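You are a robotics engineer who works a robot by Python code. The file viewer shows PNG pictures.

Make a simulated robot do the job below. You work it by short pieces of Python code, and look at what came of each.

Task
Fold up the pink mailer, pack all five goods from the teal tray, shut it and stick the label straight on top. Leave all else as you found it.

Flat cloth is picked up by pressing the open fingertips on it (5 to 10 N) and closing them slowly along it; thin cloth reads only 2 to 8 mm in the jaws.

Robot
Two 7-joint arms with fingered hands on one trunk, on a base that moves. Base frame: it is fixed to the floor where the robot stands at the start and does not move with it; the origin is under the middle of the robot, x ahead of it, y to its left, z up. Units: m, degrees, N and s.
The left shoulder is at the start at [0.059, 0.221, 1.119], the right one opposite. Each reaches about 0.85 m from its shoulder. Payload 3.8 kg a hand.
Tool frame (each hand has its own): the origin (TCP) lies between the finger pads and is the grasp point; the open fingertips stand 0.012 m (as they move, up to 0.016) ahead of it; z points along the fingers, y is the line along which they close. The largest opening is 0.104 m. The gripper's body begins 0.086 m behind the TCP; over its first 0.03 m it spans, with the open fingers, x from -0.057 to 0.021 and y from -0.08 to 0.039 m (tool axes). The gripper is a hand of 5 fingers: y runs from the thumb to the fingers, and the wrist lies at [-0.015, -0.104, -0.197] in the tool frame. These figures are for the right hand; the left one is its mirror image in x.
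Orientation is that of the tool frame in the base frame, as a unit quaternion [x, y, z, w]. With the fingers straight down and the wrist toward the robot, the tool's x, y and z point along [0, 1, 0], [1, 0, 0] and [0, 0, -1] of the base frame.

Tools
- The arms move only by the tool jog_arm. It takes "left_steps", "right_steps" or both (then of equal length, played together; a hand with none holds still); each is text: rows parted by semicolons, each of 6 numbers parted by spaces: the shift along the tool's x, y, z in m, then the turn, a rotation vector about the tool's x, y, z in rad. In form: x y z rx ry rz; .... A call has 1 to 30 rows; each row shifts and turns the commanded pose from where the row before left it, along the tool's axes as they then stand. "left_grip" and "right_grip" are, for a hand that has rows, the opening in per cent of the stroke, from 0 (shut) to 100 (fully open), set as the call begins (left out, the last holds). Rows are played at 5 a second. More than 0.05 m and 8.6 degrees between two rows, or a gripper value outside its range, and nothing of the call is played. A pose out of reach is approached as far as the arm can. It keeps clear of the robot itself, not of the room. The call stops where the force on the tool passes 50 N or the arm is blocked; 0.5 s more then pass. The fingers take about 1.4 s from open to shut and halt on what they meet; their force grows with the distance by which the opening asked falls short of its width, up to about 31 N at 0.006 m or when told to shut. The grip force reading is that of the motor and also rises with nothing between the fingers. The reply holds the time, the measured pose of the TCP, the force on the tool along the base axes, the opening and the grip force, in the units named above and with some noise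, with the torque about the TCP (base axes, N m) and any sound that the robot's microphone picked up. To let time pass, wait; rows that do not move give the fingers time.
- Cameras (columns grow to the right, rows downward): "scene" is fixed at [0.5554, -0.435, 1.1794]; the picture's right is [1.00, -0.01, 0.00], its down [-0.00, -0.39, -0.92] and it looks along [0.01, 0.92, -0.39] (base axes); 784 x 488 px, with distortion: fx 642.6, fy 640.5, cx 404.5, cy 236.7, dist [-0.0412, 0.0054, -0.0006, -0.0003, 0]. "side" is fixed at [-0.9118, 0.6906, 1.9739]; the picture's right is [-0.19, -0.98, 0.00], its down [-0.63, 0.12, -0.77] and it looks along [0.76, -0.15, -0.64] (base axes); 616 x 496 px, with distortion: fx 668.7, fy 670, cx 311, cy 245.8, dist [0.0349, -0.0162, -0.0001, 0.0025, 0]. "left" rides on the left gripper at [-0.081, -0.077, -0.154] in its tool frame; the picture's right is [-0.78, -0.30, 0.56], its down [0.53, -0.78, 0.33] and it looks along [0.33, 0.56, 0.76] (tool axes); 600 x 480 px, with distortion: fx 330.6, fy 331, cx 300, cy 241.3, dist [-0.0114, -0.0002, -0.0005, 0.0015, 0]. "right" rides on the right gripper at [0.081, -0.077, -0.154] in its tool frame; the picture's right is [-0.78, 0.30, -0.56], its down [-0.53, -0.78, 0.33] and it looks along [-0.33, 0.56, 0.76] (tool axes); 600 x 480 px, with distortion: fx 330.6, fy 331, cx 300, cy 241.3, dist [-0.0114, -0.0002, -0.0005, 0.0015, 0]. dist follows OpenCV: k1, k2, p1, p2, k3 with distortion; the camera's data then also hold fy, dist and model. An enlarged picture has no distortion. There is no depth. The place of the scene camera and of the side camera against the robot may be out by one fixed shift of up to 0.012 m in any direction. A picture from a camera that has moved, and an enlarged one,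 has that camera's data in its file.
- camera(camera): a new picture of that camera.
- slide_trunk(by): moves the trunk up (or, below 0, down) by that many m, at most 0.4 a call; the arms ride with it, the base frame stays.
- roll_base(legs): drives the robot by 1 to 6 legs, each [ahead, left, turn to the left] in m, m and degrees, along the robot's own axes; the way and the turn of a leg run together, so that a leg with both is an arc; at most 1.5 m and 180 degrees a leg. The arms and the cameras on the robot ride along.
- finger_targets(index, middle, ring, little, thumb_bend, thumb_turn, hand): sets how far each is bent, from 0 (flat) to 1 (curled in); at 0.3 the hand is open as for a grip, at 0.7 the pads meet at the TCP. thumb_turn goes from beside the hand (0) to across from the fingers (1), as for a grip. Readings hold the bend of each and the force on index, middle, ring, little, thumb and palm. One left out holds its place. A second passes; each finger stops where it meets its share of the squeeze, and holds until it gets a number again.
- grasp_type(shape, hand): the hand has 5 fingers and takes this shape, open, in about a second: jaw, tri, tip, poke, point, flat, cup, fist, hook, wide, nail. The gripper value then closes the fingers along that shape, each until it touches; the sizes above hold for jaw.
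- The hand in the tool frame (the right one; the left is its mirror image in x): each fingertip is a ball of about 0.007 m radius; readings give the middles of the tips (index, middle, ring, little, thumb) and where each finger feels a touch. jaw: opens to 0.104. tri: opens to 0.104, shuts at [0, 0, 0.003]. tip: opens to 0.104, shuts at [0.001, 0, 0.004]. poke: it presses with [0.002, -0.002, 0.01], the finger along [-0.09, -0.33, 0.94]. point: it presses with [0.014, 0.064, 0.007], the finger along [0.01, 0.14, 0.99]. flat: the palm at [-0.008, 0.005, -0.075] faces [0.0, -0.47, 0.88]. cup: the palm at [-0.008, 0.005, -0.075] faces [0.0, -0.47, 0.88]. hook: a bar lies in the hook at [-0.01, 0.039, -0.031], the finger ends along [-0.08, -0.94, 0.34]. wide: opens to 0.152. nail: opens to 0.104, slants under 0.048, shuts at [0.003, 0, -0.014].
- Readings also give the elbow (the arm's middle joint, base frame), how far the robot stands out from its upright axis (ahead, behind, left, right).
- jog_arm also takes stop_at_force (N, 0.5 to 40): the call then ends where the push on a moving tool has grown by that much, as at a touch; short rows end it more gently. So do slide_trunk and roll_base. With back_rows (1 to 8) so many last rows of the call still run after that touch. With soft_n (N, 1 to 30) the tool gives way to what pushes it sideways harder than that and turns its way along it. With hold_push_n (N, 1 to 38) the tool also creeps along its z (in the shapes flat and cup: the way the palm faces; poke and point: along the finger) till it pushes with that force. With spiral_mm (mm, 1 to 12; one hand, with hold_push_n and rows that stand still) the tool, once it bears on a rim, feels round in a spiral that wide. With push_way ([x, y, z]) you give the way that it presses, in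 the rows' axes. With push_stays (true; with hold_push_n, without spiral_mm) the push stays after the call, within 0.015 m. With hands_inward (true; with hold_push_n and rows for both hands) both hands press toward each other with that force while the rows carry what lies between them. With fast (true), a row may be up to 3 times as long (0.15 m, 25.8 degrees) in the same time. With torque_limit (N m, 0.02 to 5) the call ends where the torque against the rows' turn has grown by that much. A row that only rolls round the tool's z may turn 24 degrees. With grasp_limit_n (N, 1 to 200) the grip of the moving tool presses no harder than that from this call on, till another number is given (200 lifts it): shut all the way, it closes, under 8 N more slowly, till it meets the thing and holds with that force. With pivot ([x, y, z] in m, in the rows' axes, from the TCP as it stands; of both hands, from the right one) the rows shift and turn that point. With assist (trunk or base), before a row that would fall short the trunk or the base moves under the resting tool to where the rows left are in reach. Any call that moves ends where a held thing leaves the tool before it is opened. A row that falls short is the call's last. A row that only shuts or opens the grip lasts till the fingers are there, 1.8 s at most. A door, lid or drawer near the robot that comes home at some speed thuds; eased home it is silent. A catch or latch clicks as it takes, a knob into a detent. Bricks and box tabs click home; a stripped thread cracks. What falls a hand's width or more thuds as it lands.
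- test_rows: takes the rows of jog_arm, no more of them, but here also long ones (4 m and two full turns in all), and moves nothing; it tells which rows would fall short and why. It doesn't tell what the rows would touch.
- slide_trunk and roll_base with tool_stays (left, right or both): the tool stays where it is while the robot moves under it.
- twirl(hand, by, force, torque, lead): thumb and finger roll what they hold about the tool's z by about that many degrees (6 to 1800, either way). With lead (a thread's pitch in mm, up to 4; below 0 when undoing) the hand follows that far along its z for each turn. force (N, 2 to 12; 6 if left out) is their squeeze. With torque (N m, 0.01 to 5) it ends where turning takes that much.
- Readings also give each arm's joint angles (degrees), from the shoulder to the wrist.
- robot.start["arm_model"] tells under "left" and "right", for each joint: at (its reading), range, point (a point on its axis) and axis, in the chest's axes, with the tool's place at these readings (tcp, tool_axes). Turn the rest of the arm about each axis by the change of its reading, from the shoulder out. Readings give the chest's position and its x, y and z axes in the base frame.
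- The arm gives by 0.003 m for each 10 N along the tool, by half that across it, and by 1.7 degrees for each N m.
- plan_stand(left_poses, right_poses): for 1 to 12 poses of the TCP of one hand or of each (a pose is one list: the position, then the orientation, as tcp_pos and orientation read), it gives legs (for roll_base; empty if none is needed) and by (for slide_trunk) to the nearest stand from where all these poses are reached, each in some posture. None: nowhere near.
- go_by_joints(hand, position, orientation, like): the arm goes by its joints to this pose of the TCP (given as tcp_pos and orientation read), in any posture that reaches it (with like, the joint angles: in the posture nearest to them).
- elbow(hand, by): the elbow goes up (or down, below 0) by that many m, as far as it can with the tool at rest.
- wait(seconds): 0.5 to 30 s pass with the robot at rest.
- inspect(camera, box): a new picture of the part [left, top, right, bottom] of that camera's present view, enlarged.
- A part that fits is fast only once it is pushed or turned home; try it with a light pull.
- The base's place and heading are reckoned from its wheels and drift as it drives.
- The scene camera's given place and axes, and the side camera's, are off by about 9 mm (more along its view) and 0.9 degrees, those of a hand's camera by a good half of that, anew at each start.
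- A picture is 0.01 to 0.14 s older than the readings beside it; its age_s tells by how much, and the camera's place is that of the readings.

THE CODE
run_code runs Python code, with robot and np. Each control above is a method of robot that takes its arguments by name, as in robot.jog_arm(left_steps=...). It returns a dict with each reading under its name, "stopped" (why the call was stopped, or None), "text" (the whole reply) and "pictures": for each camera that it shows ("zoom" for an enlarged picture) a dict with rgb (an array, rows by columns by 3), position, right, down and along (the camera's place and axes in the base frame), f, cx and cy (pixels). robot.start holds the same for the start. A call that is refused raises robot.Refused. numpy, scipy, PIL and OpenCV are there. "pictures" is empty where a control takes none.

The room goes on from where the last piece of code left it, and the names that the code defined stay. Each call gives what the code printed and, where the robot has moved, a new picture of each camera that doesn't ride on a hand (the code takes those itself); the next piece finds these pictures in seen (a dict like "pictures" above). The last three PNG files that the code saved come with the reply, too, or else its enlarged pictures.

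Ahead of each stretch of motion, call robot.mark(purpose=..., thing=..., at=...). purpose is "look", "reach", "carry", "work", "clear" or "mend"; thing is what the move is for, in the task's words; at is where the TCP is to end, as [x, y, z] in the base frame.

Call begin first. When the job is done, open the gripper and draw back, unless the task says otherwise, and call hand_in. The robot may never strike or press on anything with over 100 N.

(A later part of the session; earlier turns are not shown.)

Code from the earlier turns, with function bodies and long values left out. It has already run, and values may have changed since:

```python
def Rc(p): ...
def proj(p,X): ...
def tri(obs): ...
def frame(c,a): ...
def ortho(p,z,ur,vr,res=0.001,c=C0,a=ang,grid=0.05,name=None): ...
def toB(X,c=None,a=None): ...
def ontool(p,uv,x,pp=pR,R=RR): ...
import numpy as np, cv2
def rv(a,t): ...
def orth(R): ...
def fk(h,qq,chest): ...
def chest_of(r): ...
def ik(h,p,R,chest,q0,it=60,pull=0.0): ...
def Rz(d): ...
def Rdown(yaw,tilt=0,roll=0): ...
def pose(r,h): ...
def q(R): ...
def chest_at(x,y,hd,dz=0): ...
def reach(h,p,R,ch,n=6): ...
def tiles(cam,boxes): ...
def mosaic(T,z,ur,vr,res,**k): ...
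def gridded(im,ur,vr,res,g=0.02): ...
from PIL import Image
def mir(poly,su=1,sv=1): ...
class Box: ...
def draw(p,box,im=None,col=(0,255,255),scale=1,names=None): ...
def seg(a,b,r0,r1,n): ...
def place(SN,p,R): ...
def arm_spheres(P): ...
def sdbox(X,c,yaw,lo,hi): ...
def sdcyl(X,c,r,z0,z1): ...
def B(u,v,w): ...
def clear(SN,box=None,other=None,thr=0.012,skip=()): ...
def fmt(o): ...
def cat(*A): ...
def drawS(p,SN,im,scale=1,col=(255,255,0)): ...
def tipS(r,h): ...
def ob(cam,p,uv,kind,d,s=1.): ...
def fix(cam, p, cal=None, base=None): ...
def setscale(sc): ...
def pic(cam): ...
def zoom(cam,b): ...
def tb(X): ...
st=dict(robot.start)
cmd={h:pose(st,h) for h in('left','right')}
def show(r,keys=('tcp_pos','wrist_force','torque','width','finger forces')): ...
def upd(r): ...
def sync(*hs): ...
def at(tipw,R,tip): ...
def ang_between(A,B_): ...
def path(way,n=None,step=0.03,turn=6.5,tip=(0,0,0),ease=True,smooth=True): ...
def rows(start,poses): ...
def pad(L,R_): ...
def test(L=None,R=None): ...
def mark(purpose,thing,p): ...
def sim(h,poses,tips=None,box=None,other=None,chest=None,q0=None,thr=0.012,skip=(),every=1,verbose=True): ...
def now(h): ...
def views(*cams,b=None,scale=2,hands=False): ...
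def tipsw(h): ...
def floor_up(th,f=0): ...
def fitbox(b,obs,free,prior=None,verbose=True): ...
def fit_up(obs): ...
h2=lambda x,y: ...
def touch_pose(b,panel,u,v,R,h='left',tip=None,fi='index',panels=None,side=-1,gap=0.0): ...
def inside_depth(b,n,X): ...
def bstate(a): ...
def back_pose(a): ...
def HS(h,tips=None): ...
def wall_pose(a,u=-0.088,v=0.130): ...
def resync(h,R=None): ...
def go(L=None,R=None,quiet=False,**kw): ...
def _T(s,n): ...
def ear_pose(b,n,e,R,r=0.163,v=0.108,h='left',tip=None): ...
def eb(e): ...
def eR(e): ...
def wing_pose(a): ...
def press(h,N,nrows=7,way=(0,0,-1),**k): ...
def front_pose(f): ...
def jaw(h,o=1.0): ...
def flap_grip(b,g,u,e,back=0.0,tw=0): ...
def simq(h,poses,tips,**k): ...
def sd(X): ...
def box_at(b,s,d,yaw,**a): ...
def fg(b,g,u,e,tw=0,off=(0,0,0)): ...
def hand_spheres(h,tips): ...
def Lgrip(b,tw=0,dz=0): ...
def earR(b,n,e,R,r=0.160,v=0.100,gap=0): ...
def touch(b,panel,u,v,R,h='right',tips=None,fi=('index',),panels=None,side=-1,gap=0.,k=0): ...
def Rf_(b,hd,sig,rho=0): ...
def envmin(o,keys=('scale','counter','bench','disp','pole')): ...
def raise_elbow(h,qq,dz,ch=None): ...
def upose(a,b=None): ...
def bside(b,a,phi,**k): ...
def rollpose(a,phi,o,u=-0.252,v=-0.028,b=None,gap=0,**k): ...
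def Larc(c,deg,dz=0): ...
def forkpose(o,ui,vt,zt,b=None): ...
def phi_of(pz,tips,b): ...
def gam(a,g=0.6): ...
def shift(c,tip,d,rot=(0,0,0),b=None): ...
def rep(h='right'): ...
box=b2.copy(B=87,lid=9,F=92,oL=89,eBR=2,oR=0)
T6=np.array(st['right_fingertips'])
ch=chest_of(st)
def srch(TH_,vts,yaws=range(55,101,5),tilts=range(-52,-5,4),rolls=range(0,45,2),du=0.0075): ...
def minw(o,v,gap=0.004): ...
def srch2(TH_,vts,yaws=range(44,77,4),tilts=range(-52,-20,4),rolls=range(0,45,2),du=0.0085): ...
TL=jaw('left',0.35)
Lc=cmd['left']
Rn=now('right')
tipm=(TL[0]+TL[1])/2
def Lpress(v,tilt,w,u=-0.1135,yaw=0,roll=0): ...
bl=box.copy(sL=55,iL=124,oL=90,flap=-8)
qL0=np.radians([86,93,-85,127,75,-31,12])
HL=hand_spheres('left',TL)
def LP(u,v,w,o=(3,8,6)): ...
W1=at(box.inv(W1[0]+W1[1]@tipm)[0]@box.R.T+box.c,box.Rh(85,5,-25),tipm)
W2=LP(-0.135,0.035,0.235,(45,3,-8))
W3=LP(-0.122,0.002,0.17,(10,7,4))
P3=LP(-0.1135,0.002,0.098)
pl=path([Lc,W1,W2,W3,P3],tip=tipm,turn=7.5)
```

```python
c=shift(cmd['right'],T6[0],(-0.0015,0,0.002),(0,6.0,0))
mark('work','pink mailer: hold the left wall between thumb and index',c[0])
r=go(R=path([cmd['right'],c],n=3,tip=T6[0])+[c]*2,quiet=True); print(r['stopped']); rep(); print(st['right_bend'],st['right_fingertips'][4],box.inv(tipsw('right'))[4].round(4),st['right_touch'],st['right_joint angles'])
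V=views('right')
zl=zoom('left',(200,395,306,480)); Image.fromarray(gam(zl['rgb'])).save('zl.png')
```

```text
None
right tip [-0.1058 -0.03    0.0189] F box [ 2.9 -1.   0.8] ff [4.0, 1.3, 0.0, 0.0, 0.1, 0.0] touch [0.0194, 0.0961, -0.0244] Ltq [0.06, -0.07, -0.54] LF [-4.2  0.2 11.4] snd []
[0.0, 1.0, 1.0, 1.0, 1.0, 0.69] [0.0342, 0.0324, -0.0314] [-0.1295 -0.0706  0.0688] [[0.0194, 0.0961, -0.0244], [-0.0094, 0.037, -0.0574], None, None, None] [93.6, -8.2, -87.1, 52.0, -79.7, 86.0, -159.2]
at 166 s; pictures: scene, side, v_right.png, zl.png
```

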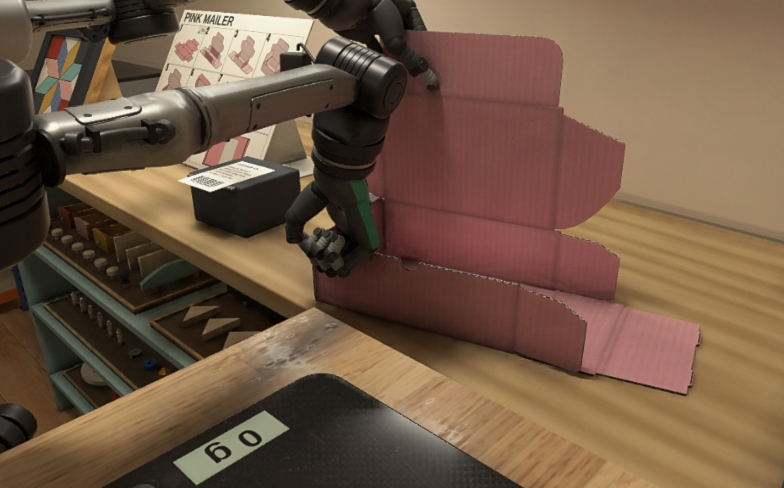

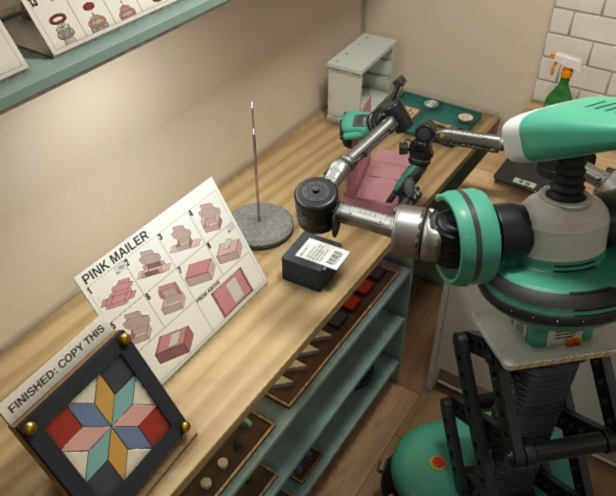

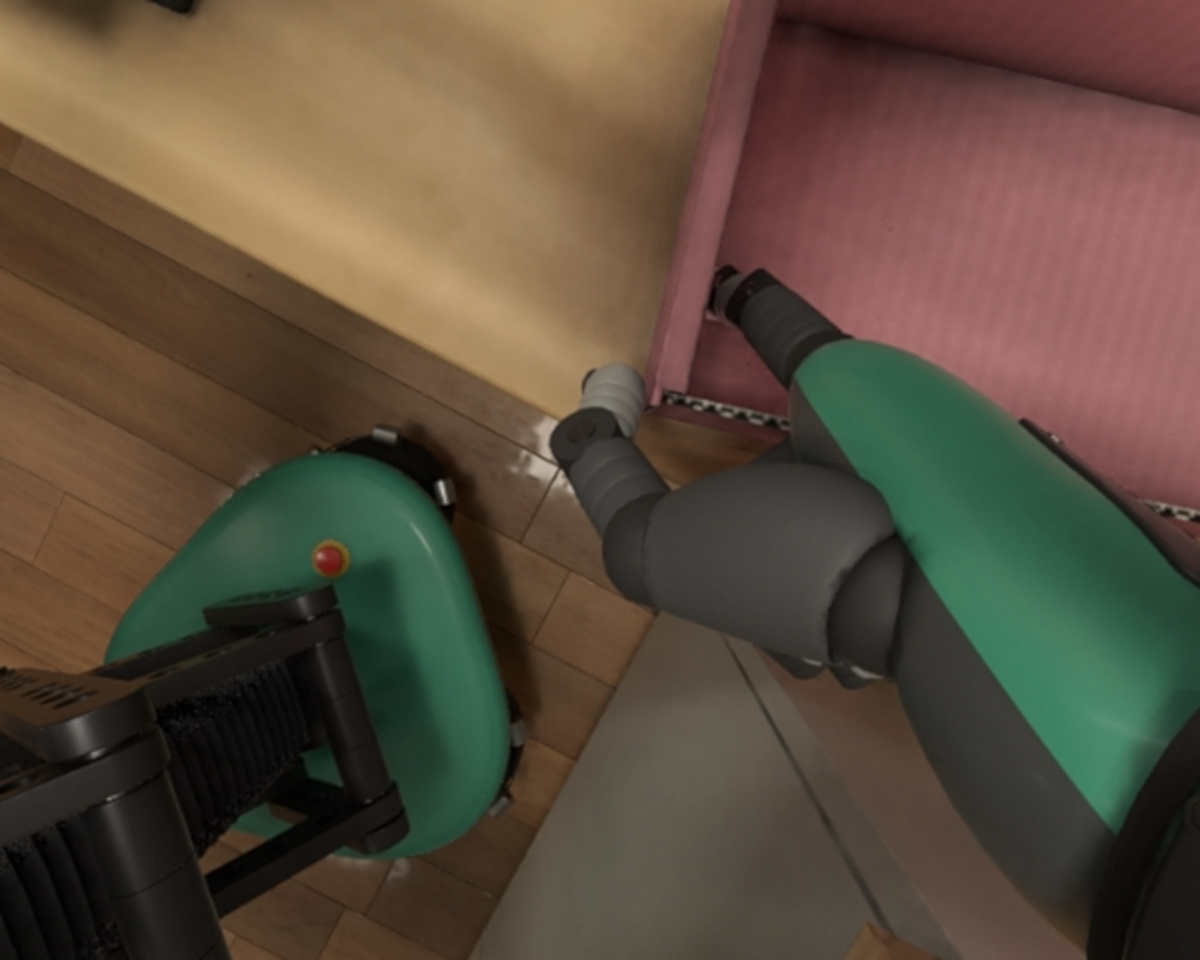

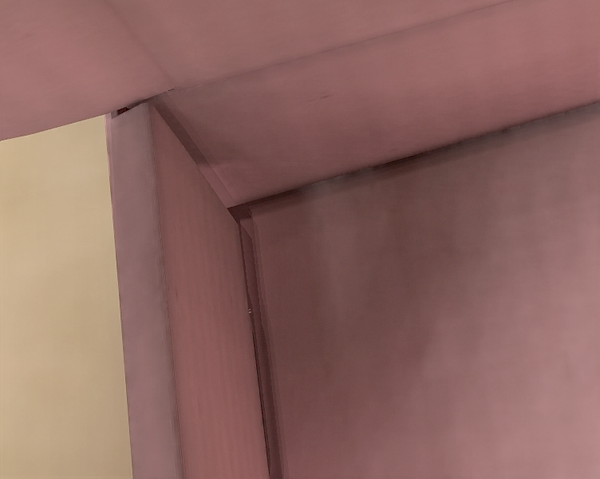

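```python
c=shift(cmd['right'],T6[0],(0,0.004,0.003),(0,0.5,0))
r=go(R=path([cmd['right'],c],n=2,tip=T6[0])+[c]*2,quiet=True); print(r['stopped']); rep(); print(st['right_bend'],st['right_fingertips'][4],box.inv(tipsw('right'))[4].round(4),st['right_touch'],st['right_joint angles'])
V=views('right')
```

```text
None
right tip [-0.1041 -0.0234  0.0247] F box [ 1.9 -3.2  2.8] ff [3.6, 7.1, 0.1, 0.1, 0.0, 0.0] touch [0.0183, 0.0986, -0.0293] Ltq [0.03, -0.12, -0.46] LF [-2.7  0.4  9.2] snd []
[0.0, 0.97, 1.0, 1.0, 1.0, 0.75] [0.0309, 0.0308, -0.0299] [-0.1288 -0.0706  0.0727] [[0.0183, 0.0986, -0.0293], [-0.0098, 0.0371, -0.0508], None, None, None] [93.9, -9.3, -86.6, 50.2, -79.3, 86.4, -160.0]
at 167 s; pictures: scene, side, v_right.png
```

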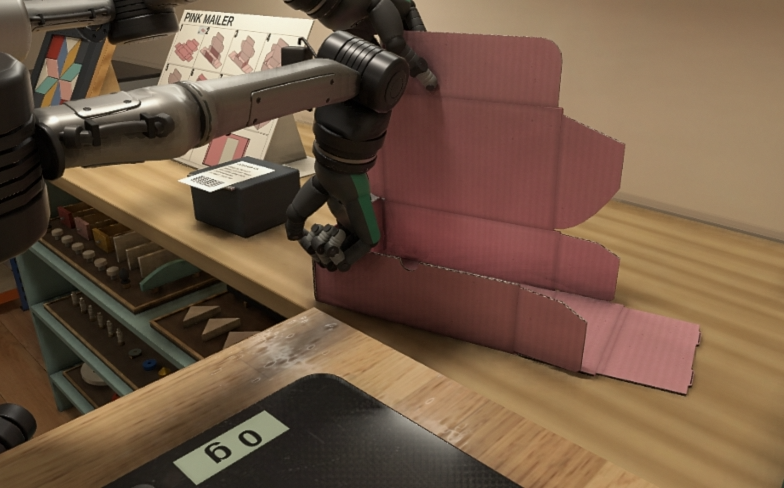

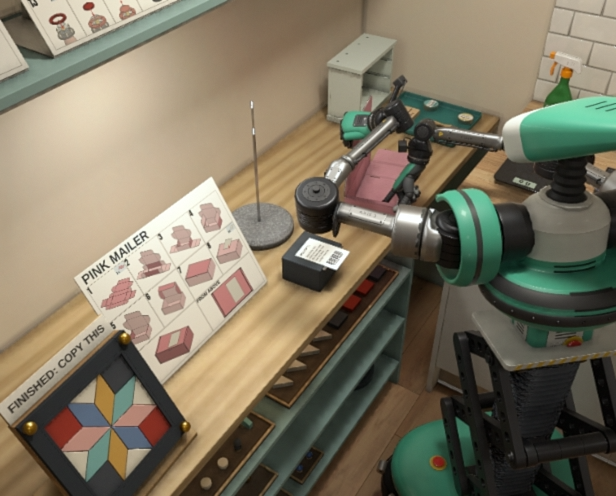

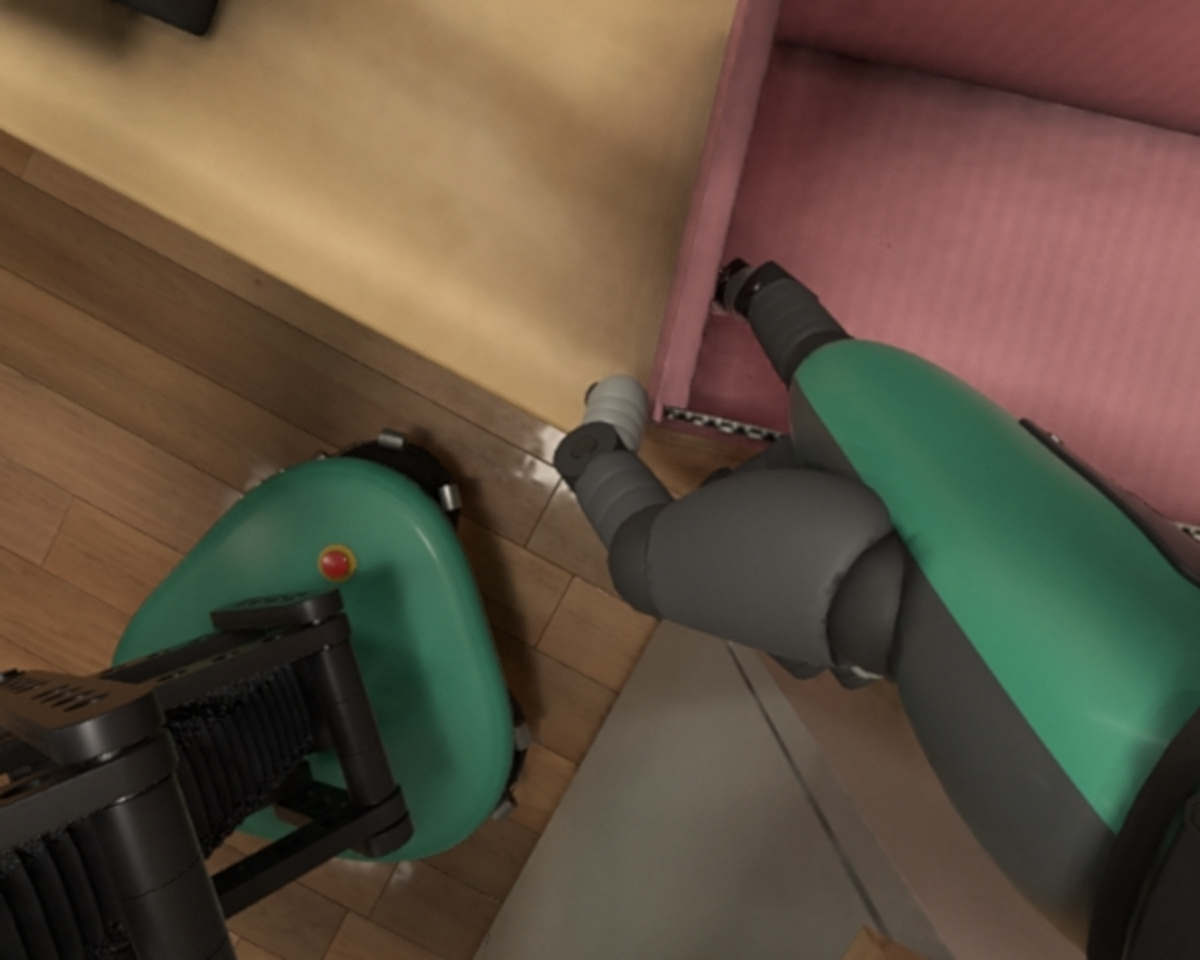

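```python
Lc=cmd['left']; Rn=now('right')
L1=(Lc[0]+[0,0,0.002],Lc[1]); L2=(Lc[0]+box.R@np.array([-0.003,-0.002,0.004]),Lc[1])
W3=LP(-0.122,0.006,0.17,(10,7,4)); P3=LP(-0.1135,0.004,0.100)
pl=[L1,L2]+path([L2,W1,W2,W3,P3],tip=tipm,turn=7.5)
o,qq=simq('left',pl,TL,box=bl,other=Rn,thr=0.01,every=1)
mark('reach','pink mailer: top of the left wall',P3[0])
r=go(L=pl,left_grip=35); rep()
V=views('left','right')
```

```text
0  palm/flap:6 thumb/flap:9 thumb/lid:10 
   1  palm/flap:9 
   2  thumb/flap:7 
   3  thumb/flap:4 
   4  thumb/flap:4 
   16  little/wL:8 
   17  palm/other_cam:9 little/wL:9 
   18  little/wL:10 
   20  palm/wL:7 ('q', [90.0, 88.0, -82.0, 128.0, 69.0, -47.0, 20.0], 'elb', [-0.6, 0.03, 0.29])
t 171.9 stopped: None
  left {'tcp_pos': [0.4823, 0.2701, 0.9339], 'wrist_force': [-0.9, -0.1, 12.4], 'torque': [-0.28, -0.25, 0.0], 'width': 0.0372, 'finger forces': [10.0, 0.0, 0.1, 0.0, 0.0, 0.1]}
  right {'tcp_pos': [0.4434, 0.1558, 0.8827], 'wrist_force': [0.0, -2.5, 0.2], 'torque': [0.38, 0.16, -0.15], 'width': 0.0513, 'finger forces': [2.1, 0.0, 0.0, 0.0, 2.9, 4.5]}
  + left_touch [[-0.0107, 0.0273, 0.0116], None, None, None, None]
  + right_touch [[0.0066, 0.0912, -0.0168], None, None, None, [0.0231, 0.0349, -0.0339]]
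  + left joints allow a turn about the tool's z of [190.0, -140.0]
  err left [-1.8 -1.1  6. ] 1.2 elbow [0.0928, 0.5148, 1.1172] [83.7, 89.5, -75.5, 129.7, 68.1, -46.2, 20.7]
right tip [-0.1057 -0.035   0.0181] F box [ 1.9 -3.2  2.8] ff [2.1, 0.0, 0.0, 0.0, 2.9, 4.5] touch [0.0066, 0.0912, -0.0168] Ltq [-0.28, -0.25, 0.0] LF [-0.7 -0.5 12.4] snd []
at 173 s; pictures: scene, side, v_left.png, v_right.png
```

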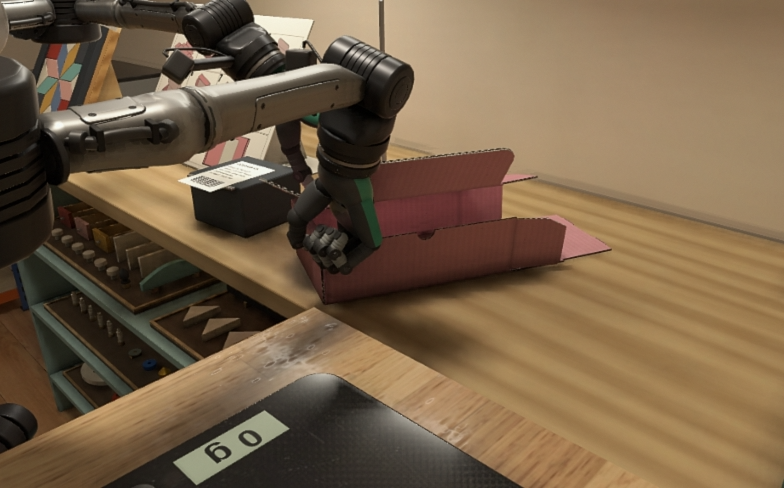

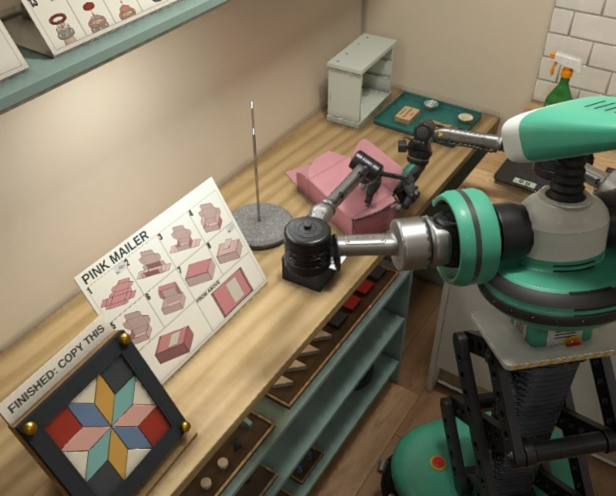

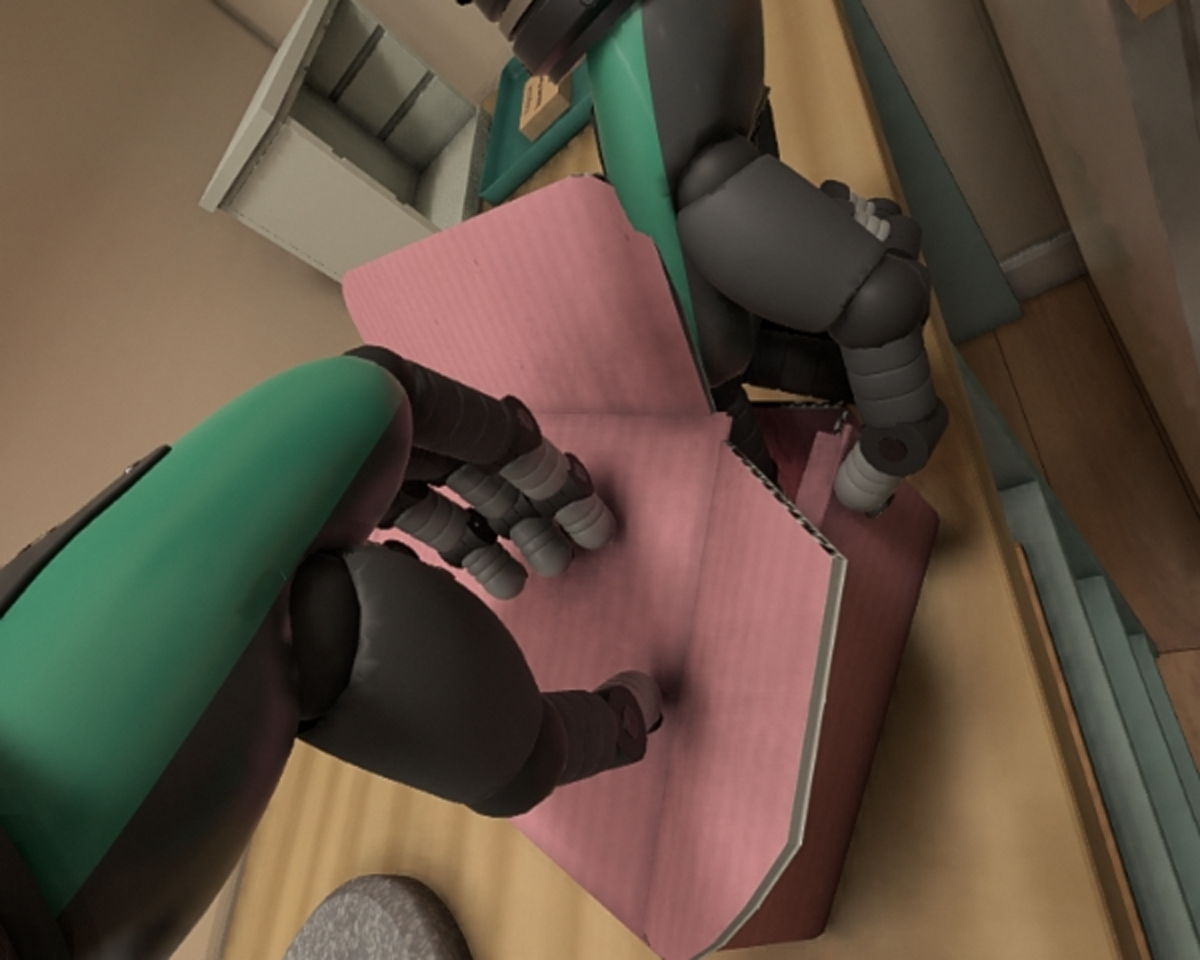

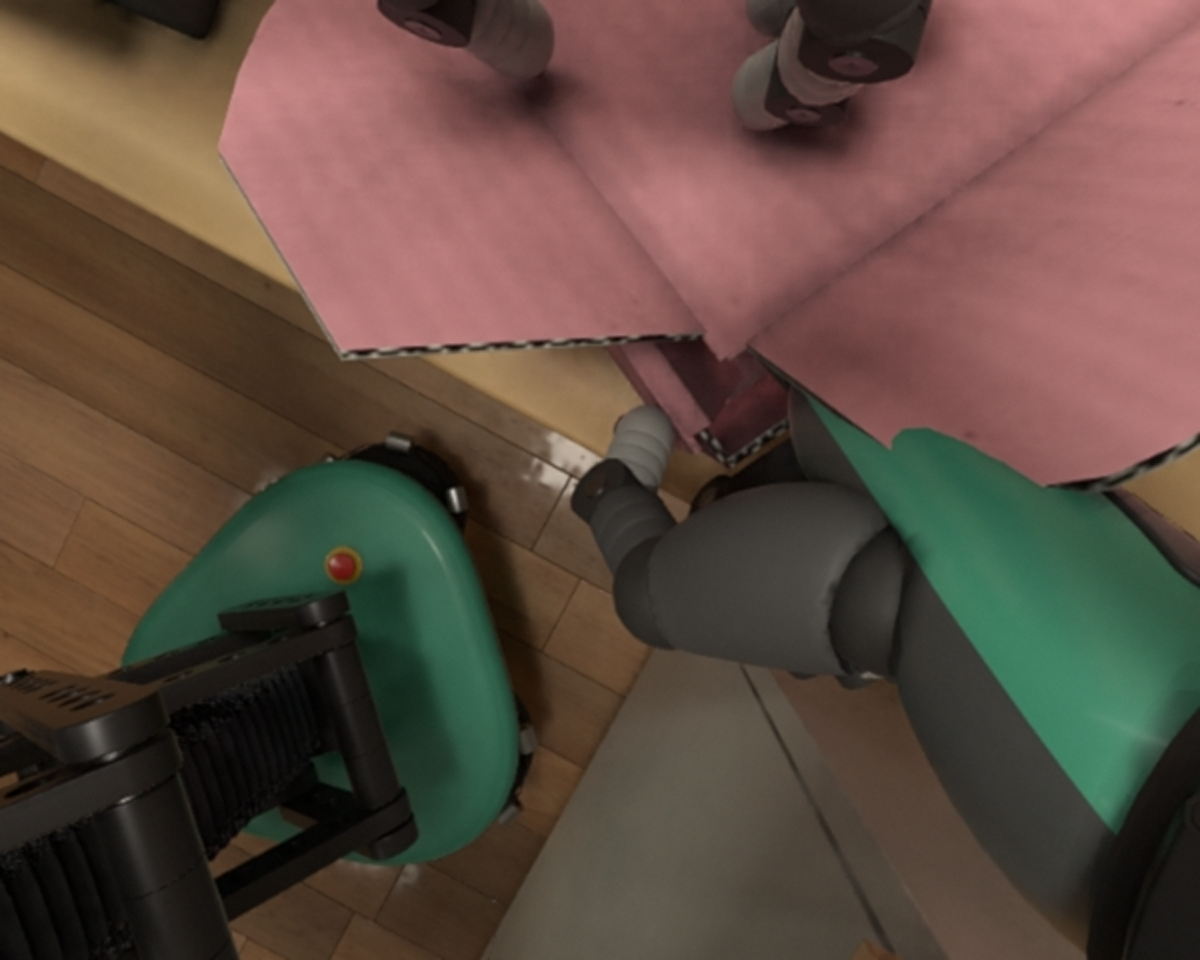

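```python
print(r['text'])
zs=zoom('scene',(270,130,630,330)); Image.fromarray(cv2.resize(gam(zs['rgb']),None,fx=2,fy=2,interpolation=cv2.INTER_CUBIC)).save('zs.png')
z2=zoom('side',(260,125,440,255)); Image.fromarray(cv2.resize(gam(z2['rgb']),None,fx=2,fy=2,interpolation=cv2.INTER_CUBIC)).save('z2.png')
V=views('scene')
```

```text
t: 171.9
left_tcp_pos: [0.4823, 0.2701, 0.9339]
left_orientation: [0.844, 0.528, 0.088, 0.039]
left_wrist_force: [-0.9, -0.1, 12.4]
left_torque: [-0.28, -0.25, 0.0]
left_width: 0.0372
left_grip_force: 0.1
left_shape: jaw
left_bend: [0.56, 0.56, 0.56, 0.56, 0.56, 1.0]
left_finger forces: [10.0, 0.0, 0.1, 0.0, 0.0, 0.1]
left_fingertips: [[-0.0061, 0.0254, 0.0035], [0.0106, 0.026, 0.0039], [0.027, 0.0247, -0.0001], [0.0424, 0.027, -0.0122], [0.0003, -0.027, 0.0035]]
left_touch: [[-0.0107, 0.0273, 0.0116], -, -, -, -]
left_joint angles: [83.7, 89.5, -75.5, 129.7, 68.1, -46.2, 20.7]
left_elbow: [0.0928, 0.5148, 1.1172]
right_tcp_pos: [0.4434, 0.1558, 0.8827]
right_orientation: [0.351, 0.858, -0.241, -0.288]
right_wrist_force: [0.0, -2.5, 0.2]
right_torque: [0.38, 0.16, -0.15]
right_width: 0.0513
right_grip_force: 5.2
right_shape: fingers
right_bend: [0.03, 1.0, 1.0, 1.0, 0.98, 0.81]
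right_finger forces: [2.1, 0.0, 0.0, 0.0, 2.9, 4.5]
right_fingertips: [[0.0063, 0.0937, -0.0214], [-0.0094, -0.0073, -0.0575], [-0.0252, -0.0109, -0.0631], [-0.0357, -0.0098, -0.0673], [0.0242, 0.0308, -0.03]]
right_touch: [[0.0066, 0.0912, -0.0168], -, -, -, [0.0231, 0.0349, -0.0339]]
right_joint angles: [93.3, -9.4, -86.3, 49.4, -78.8, 86.3, -161.1]
right_elbow: [0.3399, -0.1437, 1.0892]
left joints allow a turn about the tool's z of: [190.0, -140.0]
trunk travel left (down, up): [-0.202, 0.255]
robot x, y, heading: [-0.0022, -0.0021, -0.1]
stands out: [0.593, 0.383, 0.579, 0.308]
chest position: [0.0189, -0.0009, 1.1273]
chest axes: [[0.9855, 0.0, -0.1696], [0.0001, 1.0, 0.0008], [0.1696, -0.0008, 0.9855]]
at 173 s; pictures: zs.png, z2.png, v_scene.png
```

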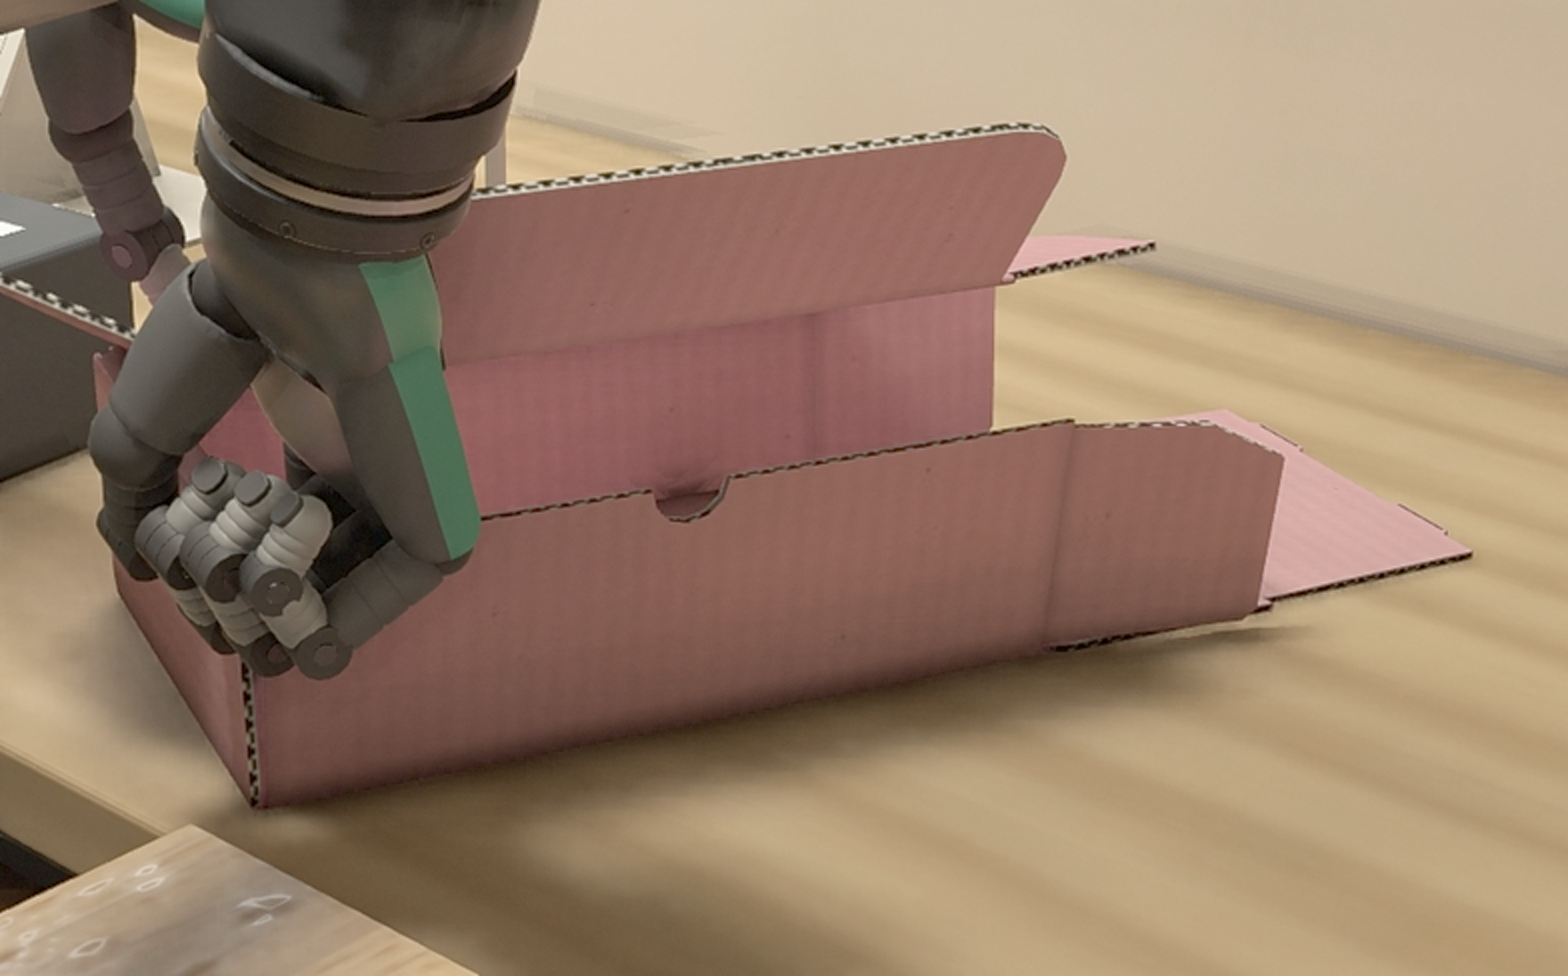

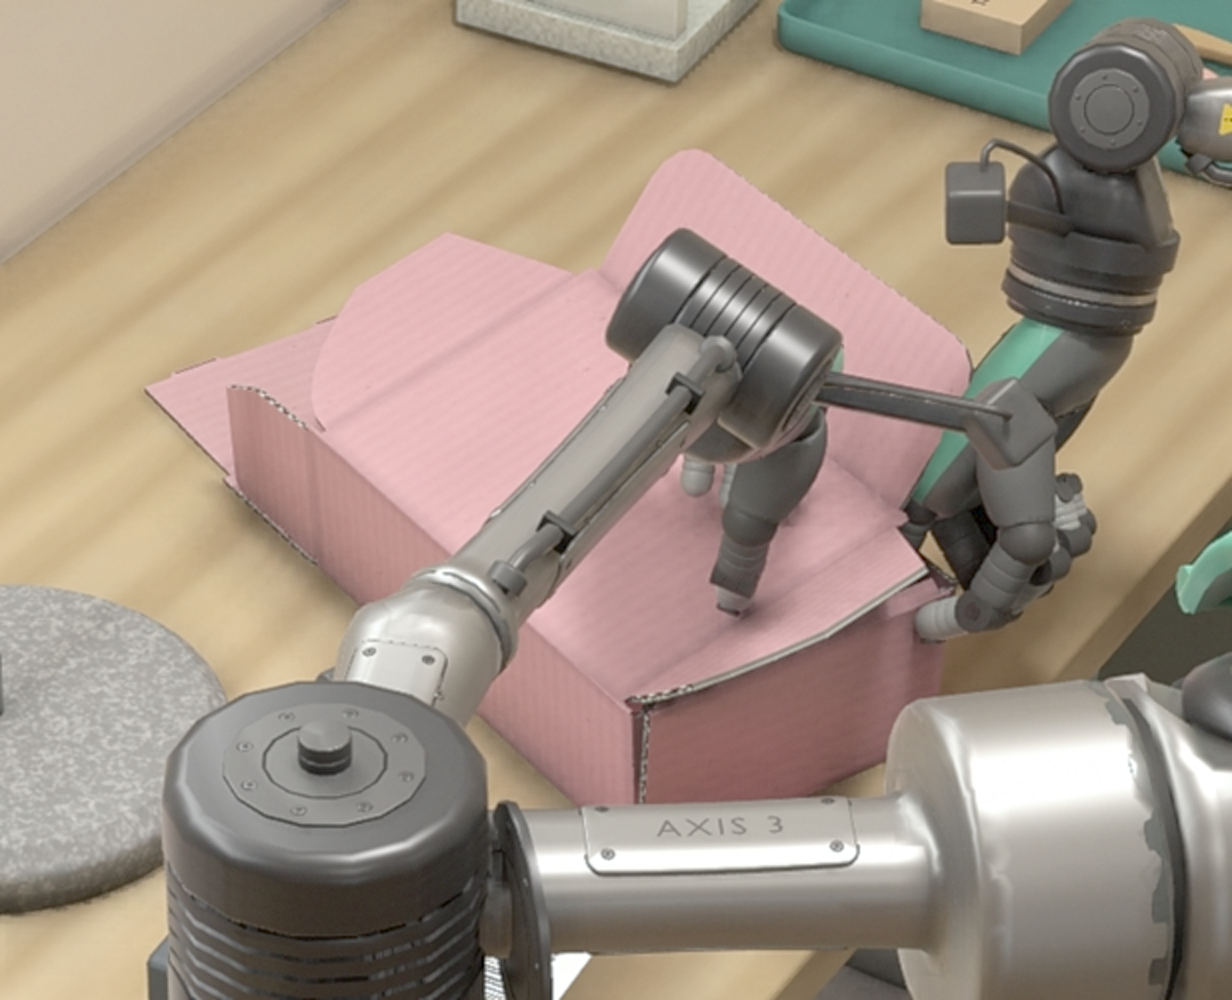

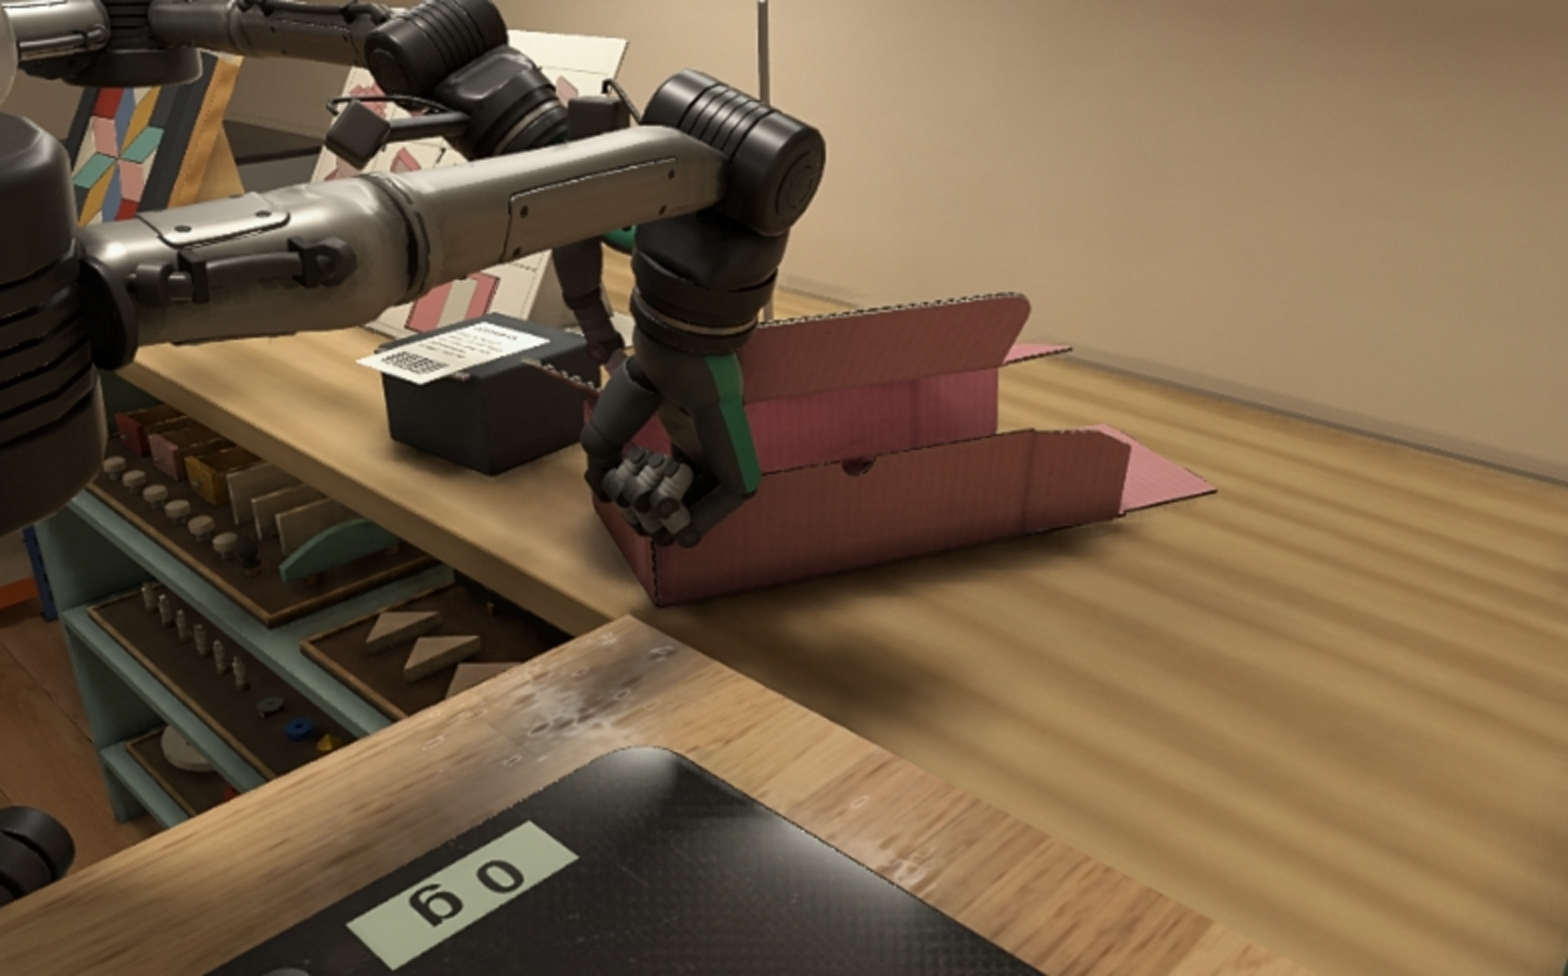

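```python
S_,L_,R_=pic('scene'),pic('left'),pic('right')
obs=[(S_,h2(657,604),'F',(-112.5,-69.5),-3),(S_,h2(1024,534),'F',(112.5,-69.5),-3),(S_,h2(1034,430),'F',(112.5,-142),-1.5),(S_,h2(1130,446),'eFR',(179,-125),-1.5),
(S_,h2(1216,490),'iR',(267.5,-64)),(S_,h2(1105,424),'iR',(267.5,64)),(S_,h2(1004,364),'lid',(105,278),-1.5),(S_,h2(1071,349),'wR',(170,249),-1.5),(S_,h2(1030,308),'flap',(100.5,326)),(S_,h2(594,502),'oL',(-116,71),-3),
(L_,h2(727,414),'lid',(-105,278),-3),(L_,h2(838,557),'wL',(-170,249),-3),(L_,h2(793,842),'wL',(-170,201),-3),(L_,h2(938,518),'oL',(-116,-71),-3),(L_,h2(826,935),'oL',(-116,71),-3),(L_,h2(853,425),'oL',(-190.5,-71),-3),(L_,h2(342,283),'flap',(100.5,326),-3),
(R_,h2(342,353),'wL',(-170,249),-3),(R_,h2(221,152),'wL',(-170,201),-3),(R_,h2(722,358),'lid',(-105,278),-3),(R_,h2(697,453),'oL',(-190.5,-71),-3),(R_,h2(728,463),'F',(-112.5,-142),-1.5)]
b0=box.copy(lid=75,flap=-30,wL=-5,sL=55,iL=100); b0.yaw=20; b0.c=np.array([0.56,0.31,0.8243])
b3=fitbox(b0,obs,['x','y','yaw','z','ty','F','B','lid','flap','wL','wR','oL','eFR','oR'])
for k,p in (('scene',S_),('left',L_),('right',R_)): Image.fromarray(draw(p,b3,scale=2)).save('v_%s.png'%k)
print('R tips',b3.inv(tipsw('right')).round(4)); print('L tips',b3.inv(tipsw('left')).round(4))
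print(fmt(clear(now('right'),b3,now('left'),0.02))); print(fmt(clear(now('left'),b3,now('right'),0.02)))
```

```text
fit [0.5645 0.3016 0.8257] 19.82 [ 0.     -1.5375  0.    ] {'B': 89.5, 'lid': 74.5, 'wL': -31.2, 'eBL': 90.0, 'F': 81.9, 'eFL': 90.0, 'eFR': -9.6, 'wR': 5.7, 'oL': 90.3, 'sL': 55.0, 'iL': 100.0, 'eBR': 2.0, 'oR': -2.0, 'flap': -32.2} res mm [-0.2  1.7 -3.8 -0.7 -2.5 -1.3  1.5 -1.2  3.3  0.5  5.8  0.6 -0.6 -6.1  2.8 -0.1 -2.2  2.3 -1.6  3.2 -0.6 -4.4  0.9 -3.   0.6 -0.6  1.5  0.3 -0.7  2.7 -0.4  0.2  1.8  8.2 -1.3  0.4 -1.1 -0.8  2.5
  0.8 -1.2 -1.3  1.7  1.1]
R tips [[-0.0893 -0.0495  0.0167]
 [-0.1253 -0.1092  0.0997]
 [-0.119  -0.1251  0.1008]
 [-0.1122 -0.1342  0.0997]
 [-0.1298 -0.0615  0.0674]]
L tips [[-0.0744 -0.0243  0.1081]
 [-0.0621 -0.013   0.1096]
 [-0.0521 -0.0005  0.1151]
 [-0.042   0.0091  0.129 ]
 [-0.1056  0.0176  0.1005]]
palm/flap:-15 index/iL:-7 middle/F:1 palm/lid:2 middle/eFL:4 index/flap:6 index/lid:6 thumb/flap:6 index/F:7 palm/wL:12 middle/oL:13 index/sL:14 index/floor:15 index/wL:15 middle/iL:16 wrist/flap:17 index/bench:17 middle/sL:17 index/eFL:18 ring/F:18 palm/F:18
index/lid:0 thumb/lid:2 middle/lid:6 thumb/wL:9 index/wL:12 ring/lid:13
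at 173 s; pictures: v_scene.png, v_left.png, v_right.png
```

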